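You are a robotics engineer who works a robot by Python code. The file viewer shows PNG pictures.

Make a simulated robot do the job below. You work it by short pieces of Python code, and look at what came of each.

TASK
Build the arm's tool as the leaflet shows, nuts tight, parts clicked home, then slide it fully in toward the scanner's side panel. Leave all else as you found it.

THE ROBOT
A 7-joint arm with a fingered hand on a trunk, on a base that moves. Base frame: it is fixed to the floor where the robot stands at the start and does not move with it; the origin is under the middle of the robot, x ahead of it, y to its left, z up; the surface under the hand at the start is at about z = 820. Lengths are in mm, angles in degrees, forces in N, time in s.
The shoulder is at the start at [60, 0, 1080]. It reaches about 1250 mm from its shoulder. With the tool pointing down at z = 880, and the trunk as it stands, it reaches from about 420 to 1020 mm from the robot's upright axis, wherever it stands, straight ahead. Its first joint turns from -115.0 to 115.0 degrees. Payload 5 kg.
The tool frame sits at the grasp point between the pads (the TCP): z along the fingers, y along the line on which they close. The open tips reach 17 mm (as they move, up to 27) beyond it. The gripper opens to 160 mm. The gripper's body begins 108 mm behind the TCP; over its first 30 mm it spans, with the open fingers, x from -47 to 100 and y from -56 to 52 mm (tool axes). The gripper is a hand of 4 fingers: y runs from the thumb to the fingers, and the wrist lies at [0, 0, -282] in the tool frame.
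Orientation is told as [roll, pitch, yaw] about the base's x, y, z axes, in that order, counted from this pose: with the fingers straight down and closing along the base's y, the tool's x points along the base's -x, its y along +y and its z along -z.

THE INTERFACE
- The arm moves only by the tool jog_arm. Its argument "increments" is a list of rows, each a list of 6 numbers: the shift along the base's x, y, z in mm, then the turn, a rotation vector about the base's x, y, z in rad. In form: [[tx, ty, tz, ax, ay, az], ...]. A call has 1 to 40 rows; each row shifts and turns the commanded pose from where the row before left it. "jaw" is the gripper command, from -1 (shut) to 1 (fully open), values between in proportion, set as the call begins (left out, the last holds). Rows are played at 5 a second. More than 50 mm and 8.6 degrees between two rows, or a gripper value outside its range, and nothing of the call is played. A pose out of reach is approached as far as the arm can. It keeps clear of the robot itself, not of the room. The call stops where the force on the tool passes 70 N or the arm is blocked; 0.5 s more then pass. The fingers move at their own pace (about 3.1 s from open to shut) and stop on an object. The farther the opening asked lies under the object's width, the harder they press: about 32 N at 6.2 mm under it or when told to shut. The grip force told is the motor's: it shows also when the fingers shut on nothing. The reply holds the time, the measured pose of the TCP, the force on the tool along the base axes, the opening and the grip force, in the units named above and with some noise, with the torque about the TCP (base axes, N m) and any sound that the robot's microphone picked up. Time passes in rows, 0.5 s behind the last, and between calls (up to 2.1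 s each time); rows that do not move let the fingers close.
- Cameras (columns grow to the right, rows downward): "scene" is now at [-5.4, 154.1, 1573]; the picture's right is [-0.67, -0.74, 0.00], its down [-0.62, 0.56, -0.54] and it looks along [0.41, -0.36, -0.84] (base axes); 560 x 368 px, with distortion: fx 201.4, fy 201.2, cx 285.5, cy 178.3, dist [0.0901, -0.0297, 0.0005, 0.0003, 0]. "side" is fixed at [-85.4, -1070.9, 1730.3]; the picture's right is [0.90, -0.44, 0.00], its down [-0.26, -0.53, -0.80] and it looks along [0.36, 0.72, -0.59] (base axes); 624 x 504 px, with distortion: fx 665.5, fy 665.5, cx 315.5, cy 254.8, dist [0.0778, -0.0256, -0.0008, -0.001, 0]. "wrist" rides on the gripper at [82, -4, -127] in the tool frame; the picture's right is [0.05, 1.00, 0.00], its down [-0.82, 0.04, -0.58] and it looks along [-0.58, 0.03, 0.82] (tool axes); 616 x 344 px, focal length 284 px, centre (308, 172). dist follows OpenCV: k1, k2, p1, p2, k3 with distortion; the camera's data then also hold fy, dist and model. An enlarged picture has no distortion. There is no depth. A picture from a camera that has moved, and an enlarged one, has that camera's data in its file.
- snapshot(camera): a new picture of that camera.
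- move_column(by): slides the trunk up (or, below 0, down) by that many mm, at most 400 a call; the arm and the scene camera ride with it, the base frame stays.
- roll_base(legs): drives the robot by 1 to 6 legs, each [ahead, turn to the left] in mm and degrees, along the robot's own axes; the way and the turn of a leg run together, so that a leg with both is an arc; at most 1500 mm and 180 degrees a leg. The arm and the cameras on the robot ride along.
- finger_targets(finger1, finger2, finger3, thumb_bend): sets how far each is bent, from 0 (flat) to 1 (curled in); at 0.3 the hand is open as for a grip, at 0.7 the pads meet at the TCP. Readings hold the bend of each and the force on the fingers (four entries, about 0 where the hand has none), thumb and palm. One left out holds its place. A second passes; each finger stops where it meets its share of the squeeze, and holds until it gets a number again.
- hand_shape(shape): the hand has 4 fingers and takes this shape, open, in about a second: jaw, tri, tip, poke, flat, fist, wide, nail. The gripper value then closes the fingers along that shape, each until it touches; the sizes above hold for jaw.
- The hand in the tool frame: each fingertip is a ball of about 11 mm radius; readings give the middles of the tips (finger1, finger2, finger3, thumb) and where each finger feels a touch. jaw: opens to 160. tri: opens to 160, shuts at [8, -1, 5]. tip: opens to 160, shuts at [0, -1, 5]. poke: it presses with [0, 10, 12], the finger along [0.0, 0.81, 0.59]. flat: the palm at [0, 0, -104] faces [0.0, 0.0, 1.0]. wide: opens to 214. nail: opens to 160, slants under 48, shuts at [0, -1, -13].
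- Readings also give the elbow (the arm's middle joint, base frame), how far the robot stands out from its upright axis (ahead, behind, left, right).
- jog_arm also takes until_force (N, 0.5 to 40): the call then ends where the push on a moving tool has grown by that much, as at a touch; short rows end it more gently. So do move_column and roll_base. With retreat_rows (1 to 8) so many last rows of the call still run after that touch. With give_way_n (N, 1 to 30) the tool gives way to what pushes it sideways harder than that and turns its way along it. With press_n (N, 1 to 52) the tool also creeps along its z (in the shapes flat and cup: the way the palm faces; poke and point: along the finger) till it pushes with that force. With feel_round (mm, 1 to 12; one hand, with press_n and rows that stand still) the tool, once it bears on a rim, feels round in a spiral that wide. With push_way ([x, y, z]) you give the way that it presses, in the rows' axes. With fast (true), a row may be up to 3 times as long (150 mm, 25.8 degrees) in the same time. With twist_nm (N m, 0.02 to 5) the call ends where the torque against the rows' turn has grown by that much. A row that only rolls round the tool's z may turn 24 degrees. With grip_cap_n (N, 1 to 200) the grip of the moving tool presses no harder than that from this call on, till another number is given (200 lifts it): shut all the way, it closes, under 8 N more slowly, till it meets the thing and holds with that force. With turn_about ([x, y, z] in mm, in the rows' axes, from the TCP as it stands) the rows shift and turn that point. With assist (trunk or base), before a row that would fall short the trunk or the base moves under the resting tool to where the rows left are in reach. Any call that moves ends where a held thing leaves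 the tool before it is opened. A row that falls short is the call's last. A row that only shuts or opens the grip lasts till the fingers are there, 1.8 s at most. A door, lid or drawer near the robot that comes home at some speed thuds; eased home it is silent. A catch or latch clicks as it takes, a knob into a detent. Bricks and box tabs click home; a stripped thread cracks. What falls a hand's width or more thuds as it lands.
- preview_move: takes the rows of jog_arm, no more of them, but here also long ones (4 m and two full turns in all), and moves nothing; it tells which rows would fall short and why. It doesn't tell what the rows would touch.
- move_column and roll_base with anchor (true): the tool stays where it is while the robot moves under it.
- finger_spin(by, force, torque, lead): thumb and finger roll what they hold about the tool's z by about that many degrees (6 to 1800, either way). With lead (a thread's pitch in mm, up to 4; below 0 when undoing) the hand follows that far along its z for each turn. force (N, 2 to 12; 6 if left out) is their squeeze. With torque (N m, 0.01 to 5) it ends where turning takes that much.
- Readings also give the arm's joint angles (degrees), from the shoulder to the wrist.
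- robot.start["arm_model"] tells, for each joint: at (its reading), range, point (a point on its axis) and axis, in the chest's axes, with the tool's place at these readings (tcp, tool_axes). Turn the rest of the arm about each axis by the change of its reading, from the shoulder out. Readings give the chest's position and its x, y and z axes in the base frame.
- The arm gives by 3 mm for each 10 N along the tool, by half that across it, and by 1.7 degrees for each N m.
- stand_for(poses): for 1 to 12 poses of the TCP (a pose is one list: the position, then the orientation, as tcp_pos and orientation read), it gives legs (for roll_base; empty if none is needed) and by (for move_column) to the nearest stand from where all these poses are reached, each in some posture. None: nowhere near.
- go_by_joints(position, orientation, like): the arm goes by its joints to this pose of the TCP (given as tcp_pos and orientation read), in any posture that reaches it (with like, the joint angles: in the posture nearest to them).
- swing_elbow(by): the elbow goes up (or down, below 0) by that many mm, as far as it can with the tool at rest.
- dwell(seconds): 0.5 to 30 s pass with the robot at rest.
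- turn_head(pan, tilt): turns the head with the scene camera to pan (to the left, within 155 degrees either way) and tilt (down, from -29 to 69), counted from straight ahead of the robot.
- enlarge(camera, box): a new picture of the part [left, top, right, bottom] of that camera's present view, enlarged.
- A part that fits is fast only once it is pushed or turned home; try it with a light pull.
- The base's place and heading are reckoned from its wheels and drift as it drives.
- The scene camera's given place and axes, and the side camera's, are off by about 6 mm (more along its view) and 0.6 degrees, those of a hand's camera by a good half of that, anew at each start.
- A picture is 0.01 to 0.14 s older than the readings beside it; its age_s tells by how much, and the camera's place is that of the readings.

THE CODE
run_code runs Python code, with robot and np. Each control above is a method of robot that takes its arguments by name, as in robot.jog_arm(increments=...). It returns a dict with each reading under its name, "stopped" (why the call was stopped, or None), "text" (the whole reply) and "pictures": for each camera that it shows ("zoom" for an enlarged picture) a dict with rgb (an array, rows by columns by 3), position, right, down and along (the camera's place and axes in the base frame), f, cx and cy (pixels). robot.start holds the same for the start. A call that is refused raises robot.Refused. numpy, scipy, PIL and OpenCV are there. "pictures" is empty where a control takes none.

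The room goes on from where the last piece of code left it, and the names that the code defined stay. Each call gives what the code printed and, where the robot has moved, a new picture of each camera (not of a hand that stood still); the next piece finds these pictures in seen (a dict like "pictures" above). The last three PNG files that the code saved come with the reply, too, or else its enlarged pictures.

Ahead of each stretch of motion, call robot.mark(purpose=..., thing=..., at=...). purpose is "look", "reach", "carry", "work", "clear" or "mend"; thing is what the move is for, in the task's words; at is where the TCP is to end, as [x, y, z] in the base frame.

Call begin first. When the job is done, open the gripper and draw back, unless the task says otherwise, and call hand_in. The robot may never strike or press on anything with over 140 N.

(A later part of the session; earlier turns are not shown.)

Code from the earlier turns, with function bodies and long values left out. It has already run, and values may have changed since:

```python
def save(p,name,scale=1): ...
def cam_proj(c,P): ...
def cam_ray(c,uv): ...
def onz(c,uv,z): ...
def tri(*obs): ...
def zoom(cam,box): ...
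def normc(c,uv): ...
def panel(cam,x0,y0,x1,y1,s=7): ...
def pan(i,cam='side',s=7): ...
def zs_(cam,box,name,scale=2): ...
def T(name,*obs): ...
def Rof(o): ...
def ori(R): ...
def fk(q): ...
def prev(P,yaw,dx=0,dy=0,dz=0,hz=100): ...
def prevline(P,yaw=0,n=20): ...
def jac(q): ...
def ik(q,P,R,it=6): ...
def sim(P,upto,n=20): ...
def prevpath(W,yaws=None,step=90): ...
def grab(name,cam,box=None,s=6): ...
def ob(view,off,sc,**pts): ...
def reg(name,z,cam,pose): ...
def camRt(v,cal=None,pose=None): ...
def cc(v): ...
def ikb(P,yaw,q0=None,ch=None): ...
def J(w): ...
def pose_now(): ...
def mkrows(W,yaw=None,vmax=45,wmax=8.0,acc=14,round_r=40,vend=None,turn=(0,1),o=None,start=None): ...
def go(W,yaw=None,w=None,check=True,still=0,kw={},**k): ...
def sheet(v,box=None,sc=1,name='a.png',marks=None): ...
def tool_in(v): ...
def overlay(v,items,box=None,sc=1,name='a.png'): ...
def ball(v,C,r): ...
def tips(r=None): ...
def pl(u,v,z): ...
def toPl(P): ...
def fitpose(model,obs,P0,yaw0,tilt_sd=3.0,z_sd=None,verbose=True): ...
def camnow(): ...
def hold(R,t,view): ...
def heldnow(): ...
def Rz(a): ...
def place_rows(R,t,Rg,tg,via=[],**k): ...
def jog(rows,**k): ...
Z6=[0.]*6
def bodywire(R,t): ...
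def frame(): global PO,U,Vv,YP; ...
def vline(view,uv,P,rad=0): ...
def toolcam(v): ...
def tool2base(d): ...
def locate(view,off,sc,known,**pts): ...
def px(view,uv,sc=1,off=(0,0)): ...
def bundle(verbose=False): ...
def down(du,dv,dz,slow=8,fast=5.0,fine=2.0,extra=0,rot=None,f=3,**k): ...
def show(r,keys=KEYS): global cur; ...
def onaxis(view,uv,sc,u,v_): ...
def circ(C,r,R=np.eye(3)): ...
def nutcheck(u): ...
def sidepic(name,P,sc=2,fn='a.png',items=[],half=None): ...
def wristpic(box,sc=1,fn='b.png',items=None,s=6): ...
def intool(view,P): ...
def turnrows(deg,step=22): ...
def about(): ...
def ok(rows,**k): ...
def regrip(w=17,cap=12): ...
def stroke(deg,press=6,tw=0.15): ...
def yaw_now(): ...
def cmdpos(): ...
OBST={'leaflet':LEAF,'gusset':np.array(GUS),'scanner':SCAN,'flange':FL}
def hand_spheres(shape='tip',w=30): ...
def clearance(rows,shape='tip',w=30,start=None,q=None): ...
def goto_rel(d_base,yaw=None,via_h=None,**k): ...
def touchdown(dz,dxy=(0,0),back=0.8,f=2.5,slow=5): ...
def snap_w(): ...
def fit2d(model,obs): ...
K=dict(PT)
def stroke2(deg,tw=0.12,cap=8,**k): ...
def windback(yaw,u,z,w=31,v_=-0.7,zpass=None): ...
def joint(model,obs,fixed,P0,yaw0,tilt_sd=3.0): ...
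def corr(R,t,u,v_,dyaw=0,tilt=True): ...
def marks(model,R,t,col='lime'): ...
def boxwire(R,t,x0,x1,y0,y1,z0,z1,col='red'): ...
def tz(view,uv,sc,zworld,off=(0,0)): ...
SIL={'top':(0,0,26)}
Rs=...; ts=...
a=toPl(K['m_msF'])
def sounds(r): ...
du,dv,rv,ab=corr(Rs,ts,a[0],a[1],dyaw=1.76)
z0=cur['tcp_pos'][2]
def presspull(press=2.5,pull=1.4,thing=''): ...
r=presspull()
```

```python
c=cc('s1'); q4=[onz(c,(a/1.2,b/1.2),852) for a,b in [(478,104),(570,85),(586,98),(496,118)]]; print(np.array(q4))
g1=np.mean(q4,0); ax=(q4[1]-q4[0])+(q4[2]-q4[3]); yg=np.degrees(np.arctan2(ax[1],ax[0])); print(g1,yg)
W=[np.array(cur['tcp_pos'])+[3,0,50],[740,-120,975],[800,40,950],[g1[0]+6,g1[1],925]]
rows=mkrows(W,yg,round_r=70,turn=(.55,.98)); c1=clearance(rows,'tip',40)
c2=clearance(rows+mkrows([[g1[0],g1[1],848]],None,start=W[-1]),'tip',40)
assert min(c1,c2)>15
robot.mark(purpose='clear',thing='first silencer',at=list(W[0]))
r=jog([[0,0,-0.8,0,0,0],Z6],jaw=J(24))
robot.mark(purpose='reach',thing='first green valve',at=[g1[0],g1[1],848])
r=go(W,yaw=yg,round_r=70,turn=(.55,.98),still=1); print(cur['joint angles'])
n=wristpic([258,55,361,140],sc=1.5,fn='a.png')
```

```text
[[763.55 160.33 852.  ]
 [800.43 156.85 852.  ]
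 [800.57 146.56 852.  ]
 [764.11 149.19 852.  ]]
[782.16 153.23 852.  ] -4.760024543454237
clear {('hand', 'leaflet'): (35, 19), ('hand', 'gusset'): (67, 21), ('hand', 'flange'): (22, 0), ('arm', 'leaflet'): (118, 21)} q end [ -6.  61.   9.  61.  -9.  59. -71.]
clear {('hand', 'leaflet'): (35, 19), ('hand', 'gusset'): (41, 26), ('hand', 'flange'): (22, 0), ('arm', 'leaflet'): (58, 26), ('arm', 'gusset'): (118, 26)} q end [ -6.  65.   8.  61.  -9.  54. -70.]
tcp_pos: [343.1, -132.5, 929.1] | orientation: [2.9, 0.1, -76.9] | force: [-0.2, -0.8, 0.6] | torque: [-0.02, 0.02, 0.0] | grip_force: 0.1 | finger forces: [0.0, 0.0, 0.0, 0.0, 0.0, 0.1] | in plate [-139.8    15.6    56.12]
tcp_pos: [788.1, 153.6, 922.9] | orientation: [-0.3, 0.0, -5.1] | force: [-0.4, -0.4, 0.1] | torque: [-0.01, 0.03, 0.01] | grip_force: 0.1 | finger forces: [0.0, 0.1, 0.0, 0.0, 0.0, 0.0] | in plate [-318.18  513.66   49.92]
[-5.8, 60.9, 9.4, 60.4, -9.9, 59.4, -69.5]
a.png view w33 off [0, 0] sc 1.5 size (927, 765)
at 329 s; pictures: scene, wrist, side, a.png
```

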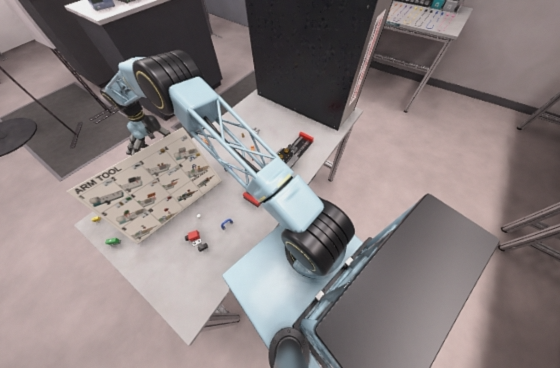

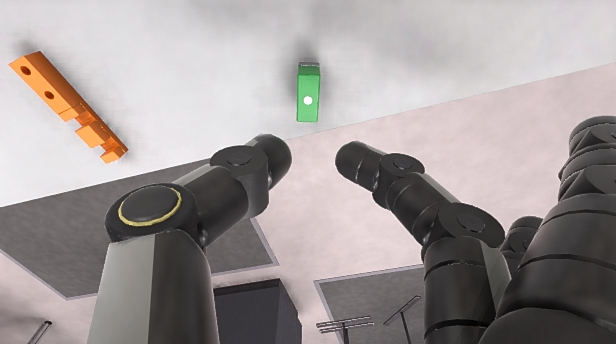

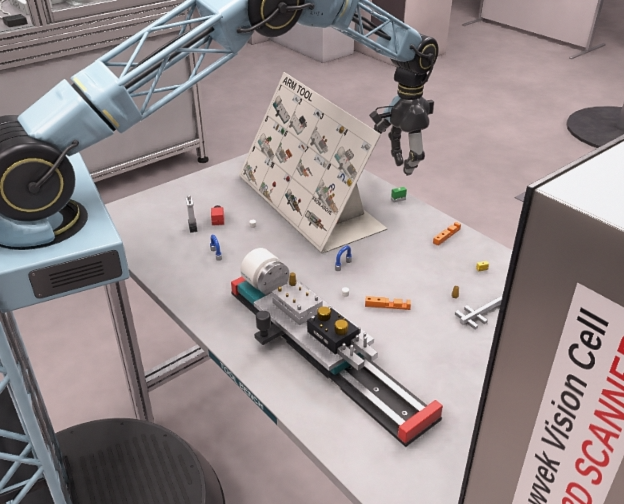

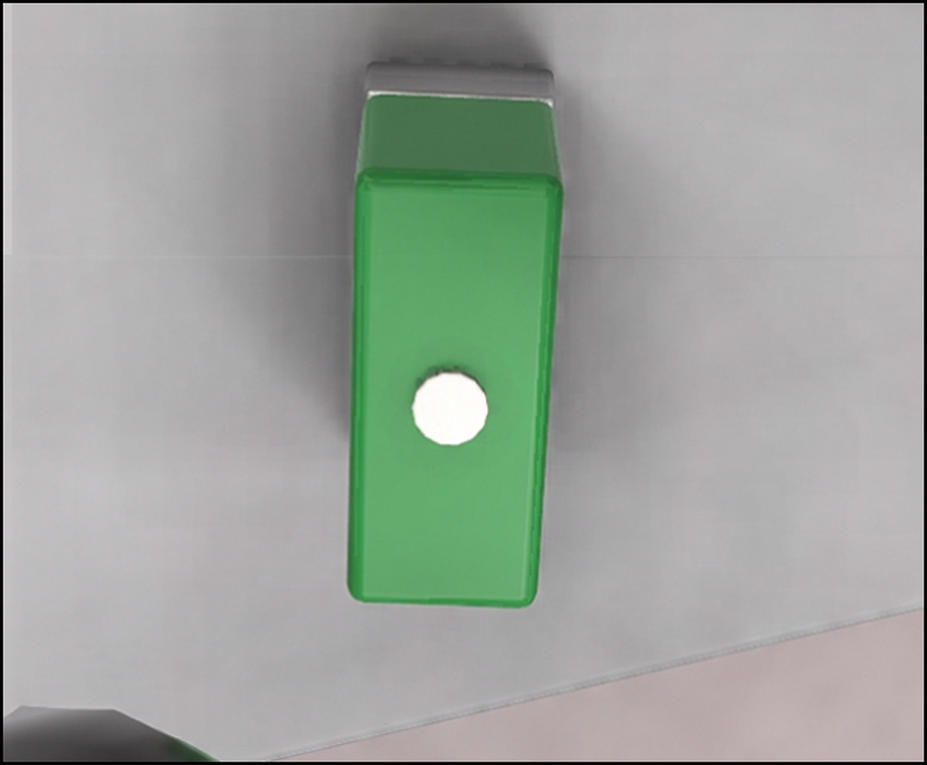

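```python
p,e=tri(px('w33',(450,408),1.5),px('s1',(533,99),1.2)); print('LED',p,e)
p2,e=tri(px('w33',(367,62),1.5),px('s1',(493,196),1.2)); print('base corner',p2,e)
Q=np.array([tz('w33',a,1.5,850.5) for a in [(356,172),(563,179),(537,608),(348,601)]]); print(Q, np.linalg.norm(Q[0]-Q[1]),np.linalg.norm(Q[1]-Q[2]))
print('base',tz('w33',(367,62),1.5,821.3),tz('w33',(553,69),1.5,821.3))
ax=(Q[0]-Q[3])+(Q[1]-Q[2]); dy=np.degrees(np.arctan2(ax[1],ax[0])); t_=tz('w33',(450,408),1.5,852.5); print(Q.mean(0),t_,dy)
```

```text
LED [780.44 150.39 854.96] [0.2, 0.2]
base corner [762.26 143.89 822.82] [0.2, 0.2]
[[ 25.04 -11.44  72.34]
 [ 25.41   4.36  72.25]
 [-10.38   5.07  72.25]
 [-10.65 -10.89  72.33]] 15.806089209144071 35.79571174594606
base [ 25.7  -11.35 101.54] [ 26.02   4.56 101.45]
[ 7.35 -3.23 72.29] [ 7.52 -3.29 70.29] -1.0116237079149124
at 329 s; pictures: none, as the robot has not moved
```

```python
t_=tz('w33',(450,408),1.5,853); t_[2]+=1.5
d=tool2base(t_)-Rof([0,0,-4.1])@np.array([0,-1.2,-3.5])
r=goto_rel(d,yaw=-4.1,via_h=30,w=32,vmax=12,acc=4,turn=(0,.5),round_r=15,still=2)
n=wristpic([258,115,361,200],sc=1.0,fn='a.png')
```

```text
tcp_pos: [781.4, 150.8, 847.2] | orientation: [-0.2, -0.2, -4.1] | force: [0.7, -0.5, 0.3] | torque: [-0.01, -0.02, 0.01] | grip_force: 0.0 | finger forces: [0.1, 0.0, 0.0, 0.0, 0.0, 0.1] | in plate [-316.96  506.5   -25.78]
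  extra: {'mean force': [-0.34, -0.13, -0.18]}
a.png view w34 off [0, 0] sc 1.0 size (618, 510)
at 331 s; pictures: scene, wrist, side, a.png
```

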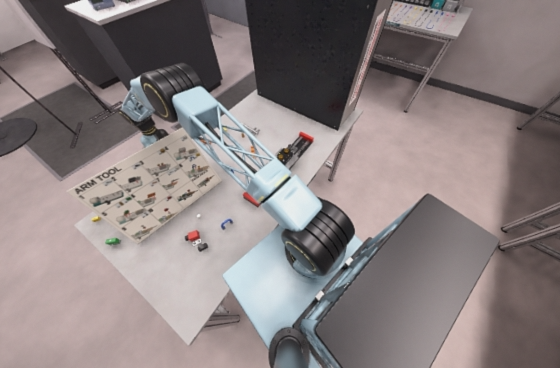

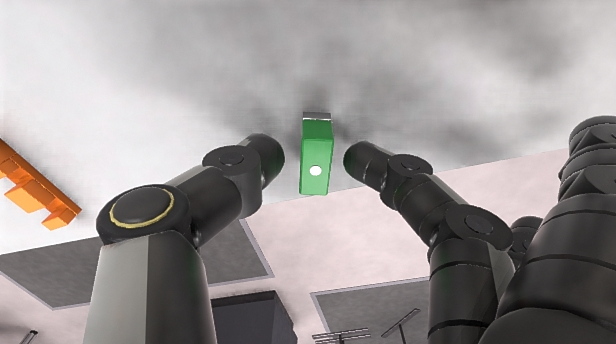

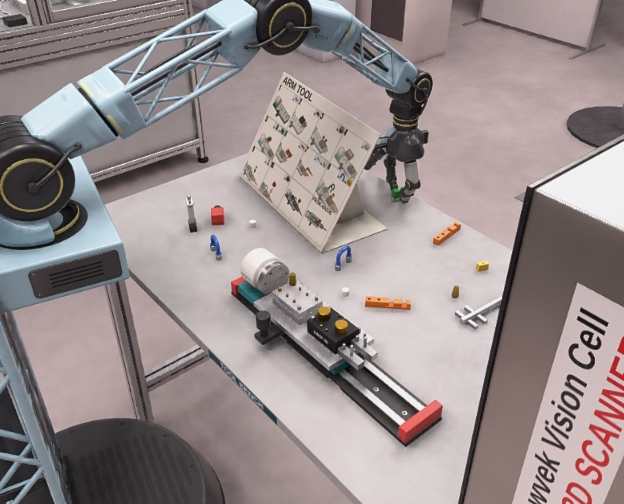

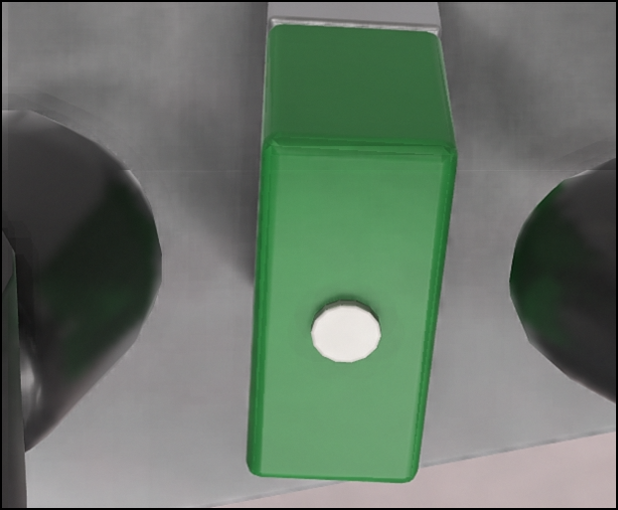

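```python
print(tz('w34',(346,332),1,853))
d=tool2base([0,1.7,0])
r=jog([[*d,0,0,0],Z6,Z6,Z6],jaw=-1,grip_cap_n=20); assert r['grip_force']>8
robot.mark(purpose='carry',thing='first green valve',at=list(pl(-104,15.5,56)))
tg=pl(-104,15.5,37.3+20+26)-Rof([0,0,YP])@np.array([0,-0.5,0])
W=[np.array(cur['tcp_pos'])+[6,0,70],[800,40,950],[735,-125,975],pl(-100,90,105),tg]
rows=mkrows(W,YP,round_r=60,turn=(.06,.45)); assert clearance(rows,'tip',16)>15
r=go(W,yaw=YP,round_r=60,turn=(.06,.45),still=2,acc=10)
n=wristpic([240,60,343,205],sc=1.2,fn='a.png')
sidepic('s8',pl(-104,15.5,58),sc=3,half=(190,160),fn='b.png')
```

```text
[-0.3   0.97 -5.58]
tcp_pos: [780.0, 151.8, 848.2] | orientation: [-0.2, -0.2, -4.1] | force: [-0.2, 0.4, 0.4] | torque: [0.02, 0.03, 0.02] | grip_force: 20.3 | finger forces: [0.0, 8.4, 0.0, 0.0, 8.6, 0.0] | in plate [-318.25  505.36  -24.78]
  extra: {'mean force': [-0.17, -0.23, 0.08], 'touch': [None, [0.2, 8.1, 6.4], None, [0.3, -7.7, 4.0]]}
clear {('hand', 'leaflet'): (37, 3), ('hand', 'gusset'): (40, 0), ('hand', 'flange'): (59, 22), ('arm', 'leaflet'): (63, 0)} q end [ 17.  22.  -6. 134.   5.  24. -40.]
tcp_pos: [352.9, -167.5, 956.9] | orientation: [0.2, 0.2, -76.6] | force: [0.3, -0.7, -1.1] | torque: [0.01, 0.01, 0.04] | grip_force: 20.5 | finger forces: [0.1, 17.6, 0.0, 0.0, 17.6, 0.0] | in plate [-103.49   17.25   83.92]
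  extra: {'mean force': [-0.34, 0.32, -0.37], 'touch': [None, [-0.1, 8.5, 5.4], None, [-0.8, -6.9, 4.5]]}
a.png view w35 off [0, 0] sc 1.2 size (740, 1042)
b.png view s8 off [81, 105] sc 3 size (1140, 960)
at 337 s; pictures: scene, wrist, side, a.png, b.png
```

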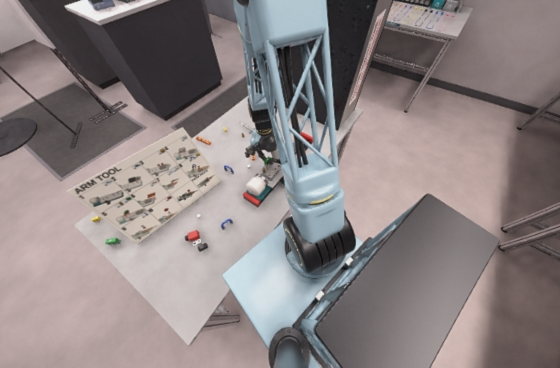

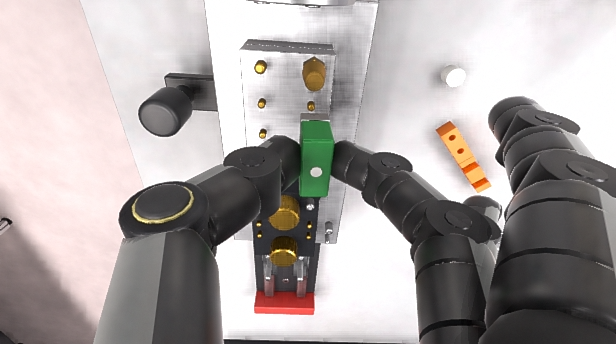

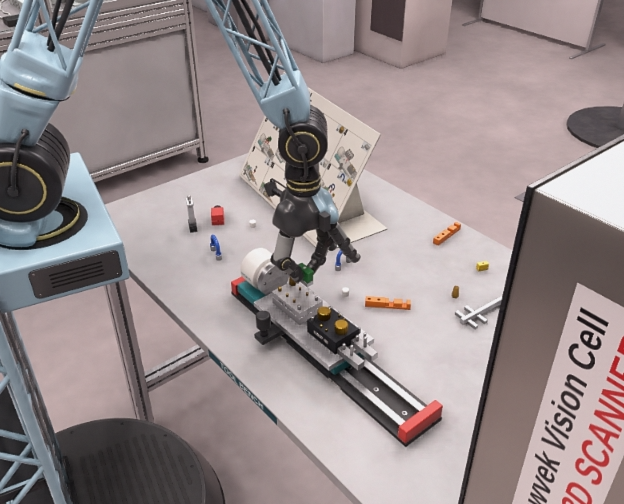

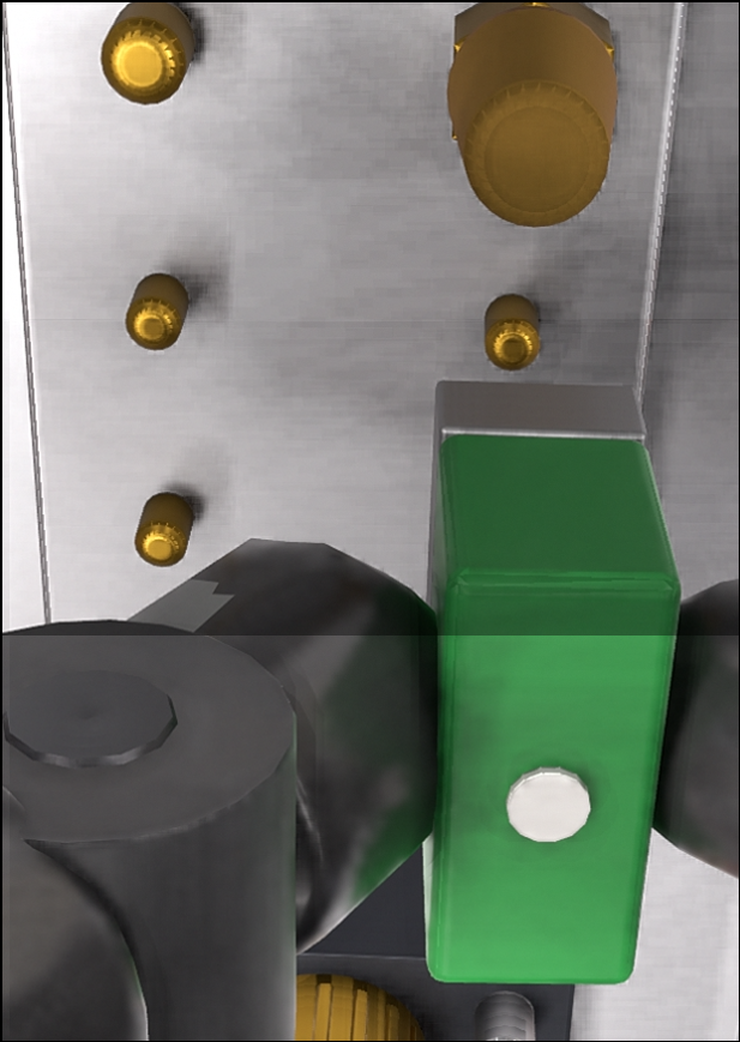

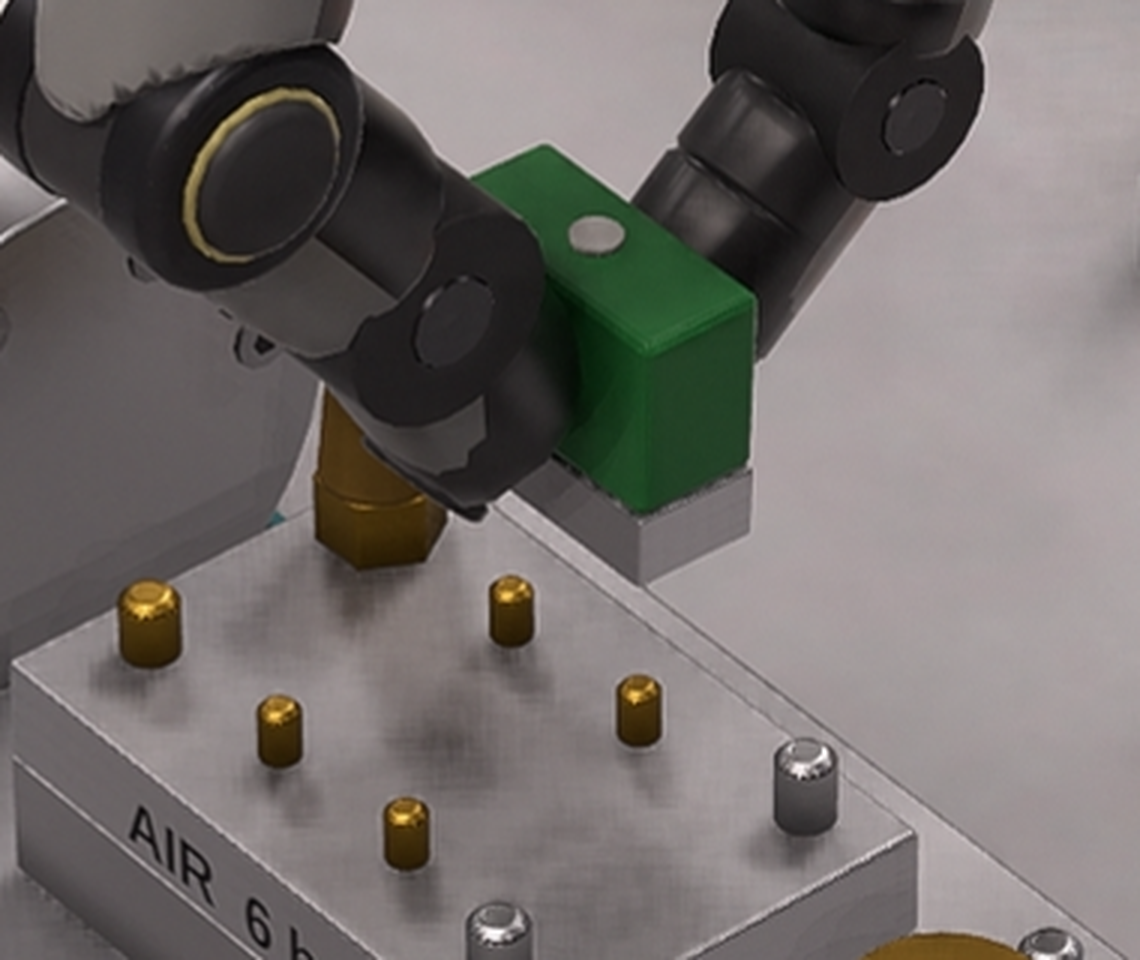

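```python
print({k:np.round(toPl(v),1).tolist() for k,v in K.items()})
```

```text
{'stud2': [24.0, -0.1, 38.8], 'stud1': [-24.0, 0.1, 38.8], 'pin2': [-100.5, -0.1, 14.3], 'pin1': [-136.7, -0.1, 14.3], 'mpin1': [25.0, 44.1, 11.7], 'mpin2': [42.0, 44.0, 10.6], 'pcFF': [54.8, 55.5, -1.1], 'pcRF': [-173.9, 55.6, -1.1], 'o1h2': [-48.5, 172.5, -36.0], 'sil2': [34.4, 317.8, -26.3], 'y1': [10.4, 437.3, -33.7], 'ruby': [110.1, 406.7, -44.3], 'bh1': [63.9, 480.4, -21.1], 'bh2': [111.5, 474.7, -21.2], 'bpN': [54.5, 460.5, -12.9], 'bpF': [59.6, 502.1, -12.5], 'bsN': [155.0, 452.8, -14.6], 'bsF': [159.2, 485.8, -15.0], 'bc': [45.9, 453.7, -21.7], 'pcFN': [55.2, -55.2, -1.0], 'cap1': [-119.4, 142.7, -38.9], 'o1h1': [-62.9, 158.4, -35.8], 'o2h1': [-121.7, 438.0, -35.9], 'o2h2': [-124.0, 457.9, -35.9], 'mnF': [-70.4, 358.6, -12.9], 'mnN': [-55.1, 319.6, -13.1], 'pcRN': [-175.0, -55.1, -1.3], 'cap2': [-459.8, 144.2, -38.8], 'nut1': [-431.1, 94.8, -35.6], 'mtB': [-549.9, 28.4, 36.2], 'mtS': [-534.6, 20.9, 34.5], 'sil1': [-126.9, 202.2, -26.3], 'bcFN': [124.8, 444.2, -21.7], 'bcFF': [131.9, 501.3, -21.6], 'byN1': [79.1, 456.5, -15.8], 'byN2': [92.9, 454.8, -15.7], 'byF1': [84.5, 500.2, -15.6], 'byF2': [98.3, 498.4, -15.7], 'bdN': [135.1, 455.1, -25.6], 'bdF': [139.3, 487.9, -25.9], 'bbRN': [45.9, 453.7, -50.2], 'msF': [-130.8, 329.6, -13.8], 'msN': [-119.3, 300.0, -14.3], 'mvF1': [-109.4, 338.2, -14.7], 'mvF2': [-89.1, 346.1, -14.7], 'mvN1': [-97.8, 308.4, -14.8], 'mvN2': [-77.4, 316.4, -14.8], 'q_pF': [-30.8, 20.5, 39.1], 'q_yF1': [-6.0, 21.7, 35.8], 'q_yF2': [8.1, 21.8, 35.6], 'q_yN2': [8.3, -22.1, 35.6], 'q_dN': [50.3, -16.4, 25.8], 'q_dF': [50.2, 16.7, 25.6], 'q_sN': [70.3, -16.1, 36.8], 'q_sF': [70.2, 16.8, 36.6], 'q_cFN': [41.3, -28.7, 29.6], 'q_cFF': [40.8, 28.9, 29.7], 'rc_bR': [-508.2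, 91.7, -51.5], 'rc_bL': [-524.5, 67.2, -51.3], 'rc_tR': [-510.0, 92.2, -23.9], 'rc_tL': [-524.7, 68.4, -22.6], 'rc_fL': [-552.9, 86.4, -22.1], 'rc_fR': [-537.7, 110.8, -23.1], 'h1a': [-398.3, 4.6, -35.3], 'h1b': [-437.1, 14.9, -36.2], 'q_pN': [-30.7, -21.4, 39.0], 'q_yN1': [-5.6, -22.2, 35.5], 'q_cRN': [-38.4, -29.3, 29.7], 'q_bRN': [-38.3, -29.2, -0.0], 'mcRF': [-143.3, 338.4, -22.0], 'mcFN': [-43.6, 316.0, -21.9], 'mcFF': [-64.4, 369.6, -22.3], 'm_msN': [-137.9, -16.5, 38.0], 'm_msF': [-138.0, 15.5, 38.0], 'm_mvN1': [-114.9, -16.5, 37.3], 'm_mvF1': [-115.0, 15.5, 37.3], 'm_mvN2': [-92.9, -16.5, 37.3], 'm_mvF2': [-93.0, 15.5, 37.3], 'm_mnN': [-70.9, -21.4, 39.1], 'm_mnF': [-71.0, 20.6, 39.1]}
at 337 s; pictures: none, as the robot has not moved
```

```python
VAL={'led':(0,0,31.2),'bRN':(-18,-8,0),'bRF':(-18,8,0),'bFN':(18,-8,0),'bFF':(18,8,0),'tRN':(-18,-8,30),'tRF':(-18,8,30),'tFN':(18,-8,30),'tFF':(18,8,30)}
obs=[('w35',(0,0),1.2,dict(led=(549,806),bRN=(437,381),bRF=(632,386),tRN=(440,583),tRF=(680,585),tFN=(428,981),tFF=(632,984))),
     ('s8',(81,105),3,dict(led=(596,233),bFN=(641,585),bFF=(749,532),tFN=(648,350),tFF=(755,298),tRF=(546,144)))]
fixed=[('w35',(0,0),1.2,dict(m_msN=(139,65),m_mvN1=(152,328),m_mvF1=(513,348),m_mvN2=(160,549)))]
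R,t=joint(VAL,obs,fixed,pl(-103.5,17,58),YP)
print(corr(R,t,-104,15.5))
it=boxwire(R,t,-18,18,-8,8,0,30)+[(np.array([K[k]]),'cyan') for k in K if k.startswith('m_')]
overlay('w35',it,sc=1.2,name='b.png'); overlay('s8',it,box=[81,105,421,385],sc=3,name='a.png')
```

```text
in plate [-103.46   16.72   59.5 ] dyaw 0.90 tilt [0.67 2.69] sd [0.14 0.17 0.16 0.32 0.28 0.21] cam [-0.91 -0.23 -0.15]
 res {'w35:bRN': [-4.7, 1.6], 'w35:tRN': [1.7, -4.4], 's8:bFN': [-1.6, -1.2], 's8:bFF': [0.5, -2.4], 's8:tFN': [0.2, 2.3], 's8:tFF': [3.1, 1.1], 's8:tRF': [-0.2, -1.8]}
(np.float64(-0.5441940864521655), np.float64(-1.2177956348645438), array([-0.01, -0.05, -0.02]), [-0.5139034173161008, -0.15614955896776905, -24.4156353911045])
b.png view w35 off [0, 0] sc 1.2 size (740, 1042)
a.png view s8 off [81, 105] sc 3 size (1020, 840)
at 337 s; pictures: b.png, a.png
```

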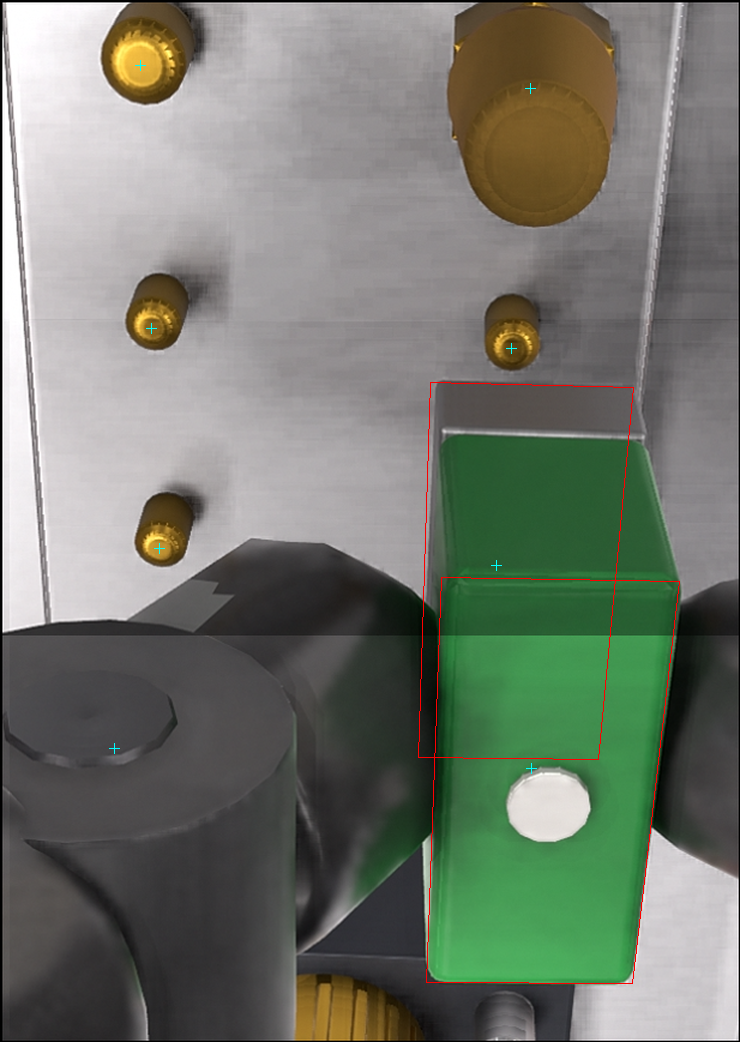

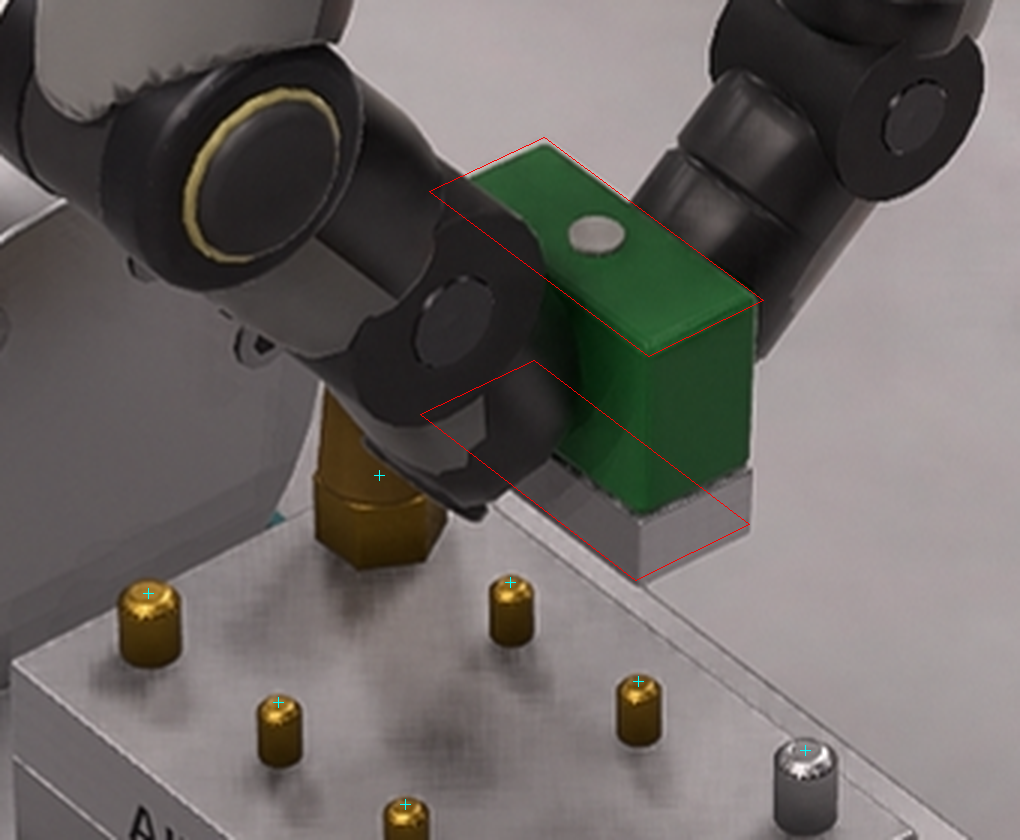

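```python
du,dv,rv,ab=corr(R,t,-104,15.5)
robot.mark(purpose='carry',thing='first green valve',at=[float(x) for x in pl(-104,15.5,54.4)])
r=down(du,dv,29.5,slow=9,extra=1.5,f=6,rot=rv,turn_about=ab); print(sounds(r))
```

```text
tcp_pos: [350.6, -166.4, 932.3] | orientation: [3.0, -1.1, -77.7] | force: [1.1, -1.2, -2.3] | torque: [0.0, -0.04, 0.02] | grip_force: 20.2 | finger forces: [0.1, 18.3, 0.0, 0.1, 18.1, 0.0] | in plate [-105.08   15.26   59.32]
STOPPED: stopped in row 9: the force on the tool changed by as much as was asked; the commanded pos
  extra: {'touch': [None, [-0.2, 9.2, 5.3], None, [-0.3, -7.0, 4.6]]}
[]
at 340 s; pictures: scene, wrist, side
```

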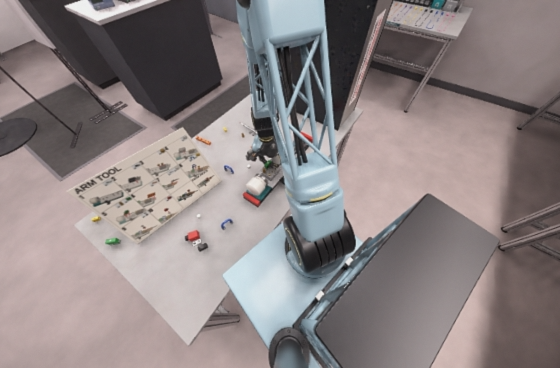

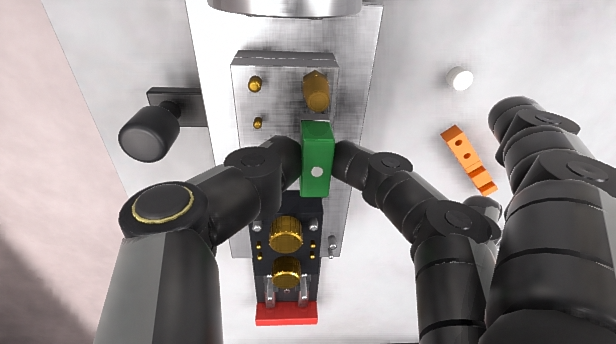

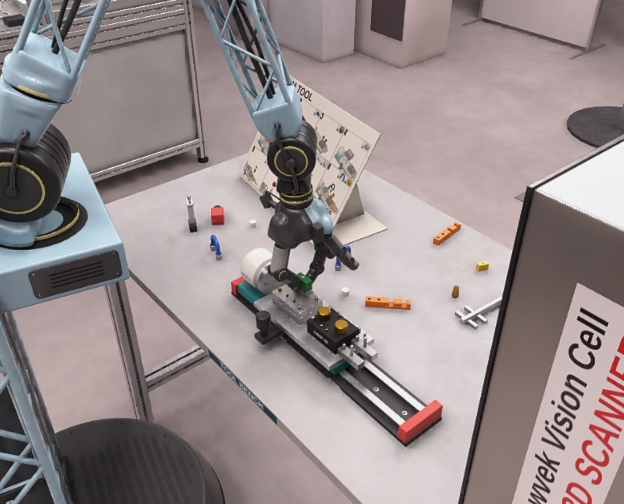

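```python
print(r['text'])
n=wristpic([240,60,380,210],sc=1.2)
sidepic('s9',pl(-104,10,40),sc=3,half=(170,140))
```

```text
clock: 339.8
tcp_pos: [350.6, -166.4, 932.3]
orientation: [3.0, -1.1, -77.7]
force: [1.1, -1.2, -2.3]
torque: [0.0, -0.04, 0.02]
gripper_width: 12.3
grip_force: 20.2
shape: tip
bend: [0.26, 0.68, 0.18, 0.67]
finger forces: [0.1, 18.3, 0.0, 0.1, 18.1, 0.0]
fingertips: [[29.5, 95.9, 3.3], [0.4, 16.5, 5.4], [-29.1, 103.5, 2.0], [-0.3, -17.1, 2.9]]
touch: [-, [-0.2, 9.2, 5.3], -, [-0.3, -7.0, 4.6]]
joint angles: [18.5, 24.2, -3.6, 136.4, 7.5, 16.5, -41.3]
elbow: [158.2, -80.4, 1635.1]
joints allow a turn about the tool's z of: [270.0, -200.0]
trunk travel left (down, up): [-553.0, 437.0]
robot x, y, heading: [-129.6, -1.1, 0.0]
stands out: [605.0, 310.0, 350.0, 350.0]
chest position: [-131.2, 0.1, 1197.0]
chest axes: [[1.0, -0.0014, -0.0001], [0.0014, 1.0, 0.0], [0.0001, 0.0, 1.0]]
head pan, tilt: [-41.9, 57.0]
stopped in row 9: the force on the tool changed by as much as was asked; the commanded pose now lies on the row's line, as far along as the tool got
b.png view w36 off [0, 0] sc 1.2 size (1008, 1080)
a.png view s9 off [101, 128] sc 3 size (1020, 840)
at 340 s; pictures: b.png, a.png
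```

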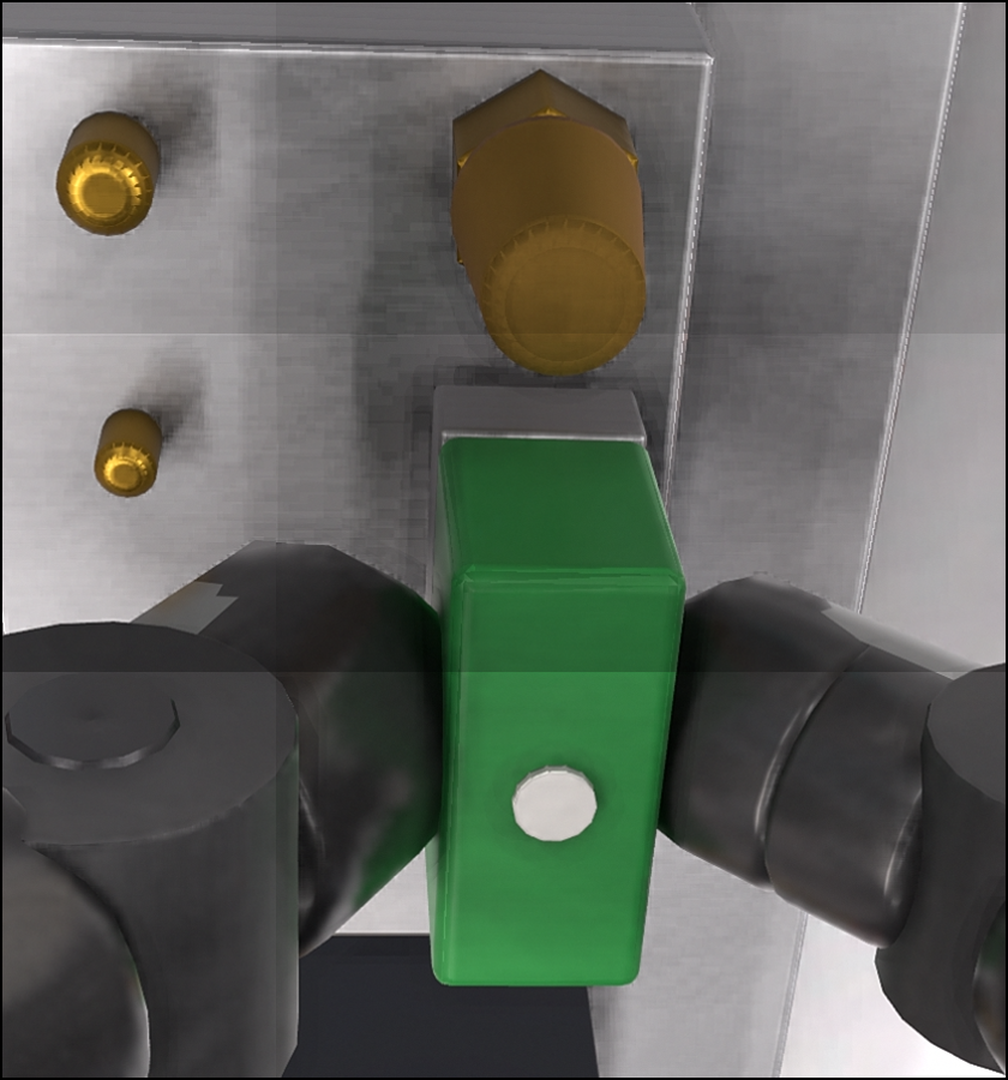

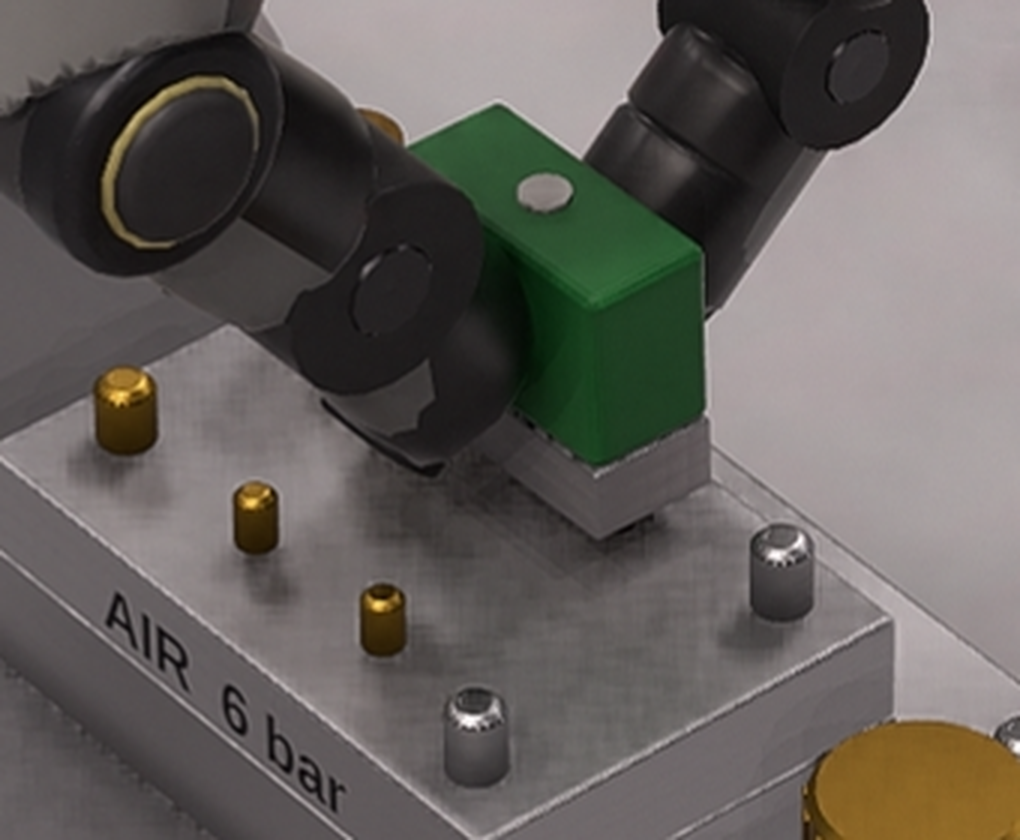

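```python
obs=[('w36',(0,0),1.2,dict(led=(554,804),bRN=(436,387),bRF=(635,391),tRN=(452,573),tRF=(685,576),tFN=(433,985),tFF=(638,986))),
     ('s9',(101,128),3,dict(led=(545,192),bFN=(602,540),bFF=(712,484),tFN=(595,306),tFF=(703,250),tRF=(497,101)))]
fixed=[('w36',(0,0),1.2,dict(m_msN=(104,193),m_mvN1=(125,474)))]
R,t=joint(VAL,obs,fixed,pl(-104,15.5,35),YP)
print(corr(R,t,-104,15.5))
```

```text
in plate [-103.97   15.63   36.25] dyaw -0.44 tilt [-1.79 -0.07] sd [0.13 0.17 0.15 0.27 0.25 0.22] cam [0.31 0.35 0.15]
 res {'s9:bFN': [-1.4, -1.8], 's9:bFF': [0.5, -3.0], 's9:tFN': [-0.9, 1.9], 's9:tFF': [2.2, 0.9]}
(np.float64(-0.02611433864039725), np.float64(-0.13295939860906003), array([0.03, 0.  , 0.01]), [0.6123718024577443, -0.9960602956967932, -23.070911247544586])
at 340 s; pictures: none, as the robot has not moved
```

```python
robot.mark(purpose='work',thing='first green valve',at=[float(x) for x in pl(-104,15.5,53)])
rows=[[0,0,-1.5,0.008,0,0]]*2+[[0,0,-1.5,0,0,0]]*5
r=jog(rows,until_force=16,turn_about=[0.6,-1,-23]); print(sounds(r))
```

```text
tcp_pos: [350.7, -167.0, 929.0] | orientation: [3.1, -0.1, -77.7] | force: [-0.1, -1.2, 3.2] | torque: [-0.04, -0.03, 0.0] | grip_force: 20.0 | finger forces: [0.0, 19.6, 0.0, 0.0, 19.9, 0.0] | in plate [-104.48   15.22   56.02]
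STOPPED: stopped in row 7: the force on the tool changed by as much as was asked; the commanded pos
  extra: {'touch': [None, [0.5, 8.5, 5.2], None, [-0.2, -6.8, 4.1]], 'heard': 'snap'}
['heard: snap']
at 342 s; pictures: scene, wrist, side
```

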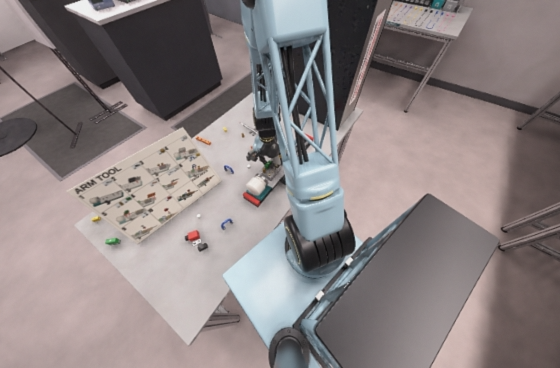

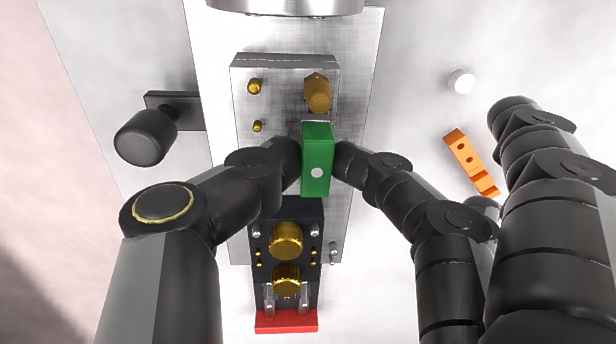

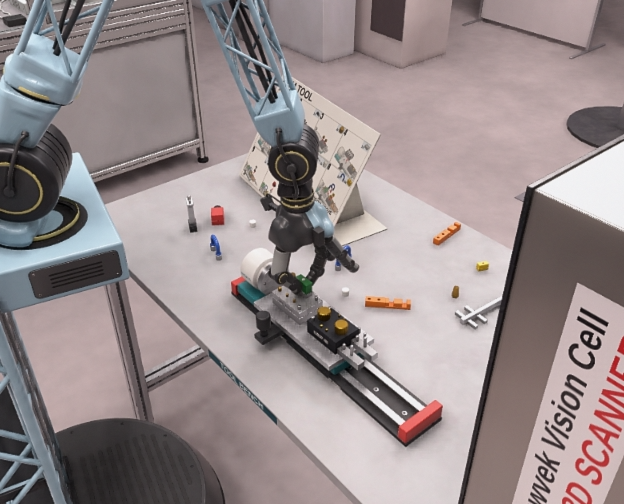

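```python
sidepic('s9',pl(-104,10,40),sc=3,half=(170,140),items=boxwire(Rz(YP),pl(-104,15.5,30),-18,18,-8,8,0,30))
```

```text
a.png view s9 off [101, 128] sc 3 size (1020, 840)
at 342 s; pictures: a.png
```

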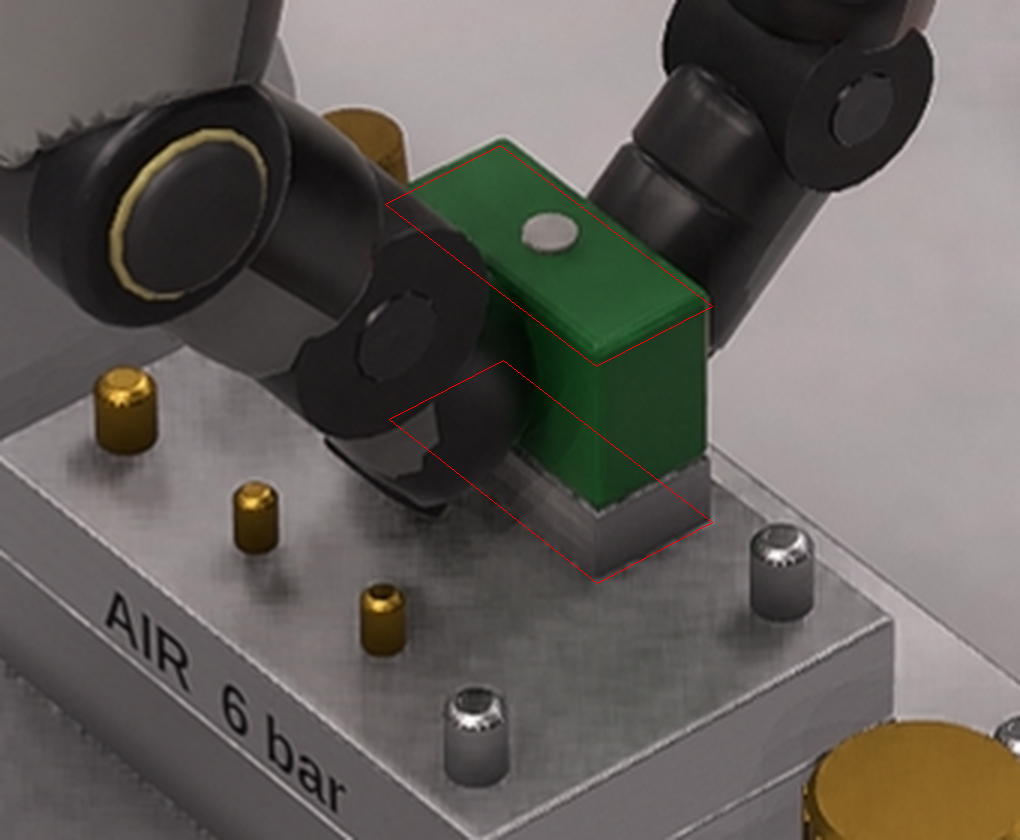

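```python
robot.mark(purpose='work',thing='first green valve',at=[float(x) for x in pl(-104,15.5,56)])
r=jog([[0,0,0.9,0,0,0],[0,0,0.9,0,0,0],Z6,Z6,Z6]); print(sounds(r))
v=grab('c2','scene',[60,190,155,260]); v['pose']=None
sheet('c2',sc=1.8,name='b.png')
print({k:v.shape for k,v in OBST.items()})
```

```text
tcp_pos: [350.5, -166.8, 929.4] | orientation: [3.1, -0.1, -77.7] | force: [2.1, -2.3, -1.4] | torque: [-0.03, -0.04, -0.02] | grip_force: 19.7 | finger forces: [0.0, 19.5, 0.0, 0.0, 18.2, 0.0] | in plate [-104.72   15.07   56.42]
  extra: {'mean force': [1.61, -2.35, -1.93], 'touch': [None, [-0.7, 9.2, 6.2], None, [-0.1, -7.4, 4.2]]}
[]
b.png view c2 off [0, 0] sc 1.8 size (936, 730)
{'leaflet': (625, 3), 'gusset': (75, 3), 'scanner': (756, 3), 'flange': (45, 3)}
at 343 s; pictures: scene, wrist, side, b.png
```

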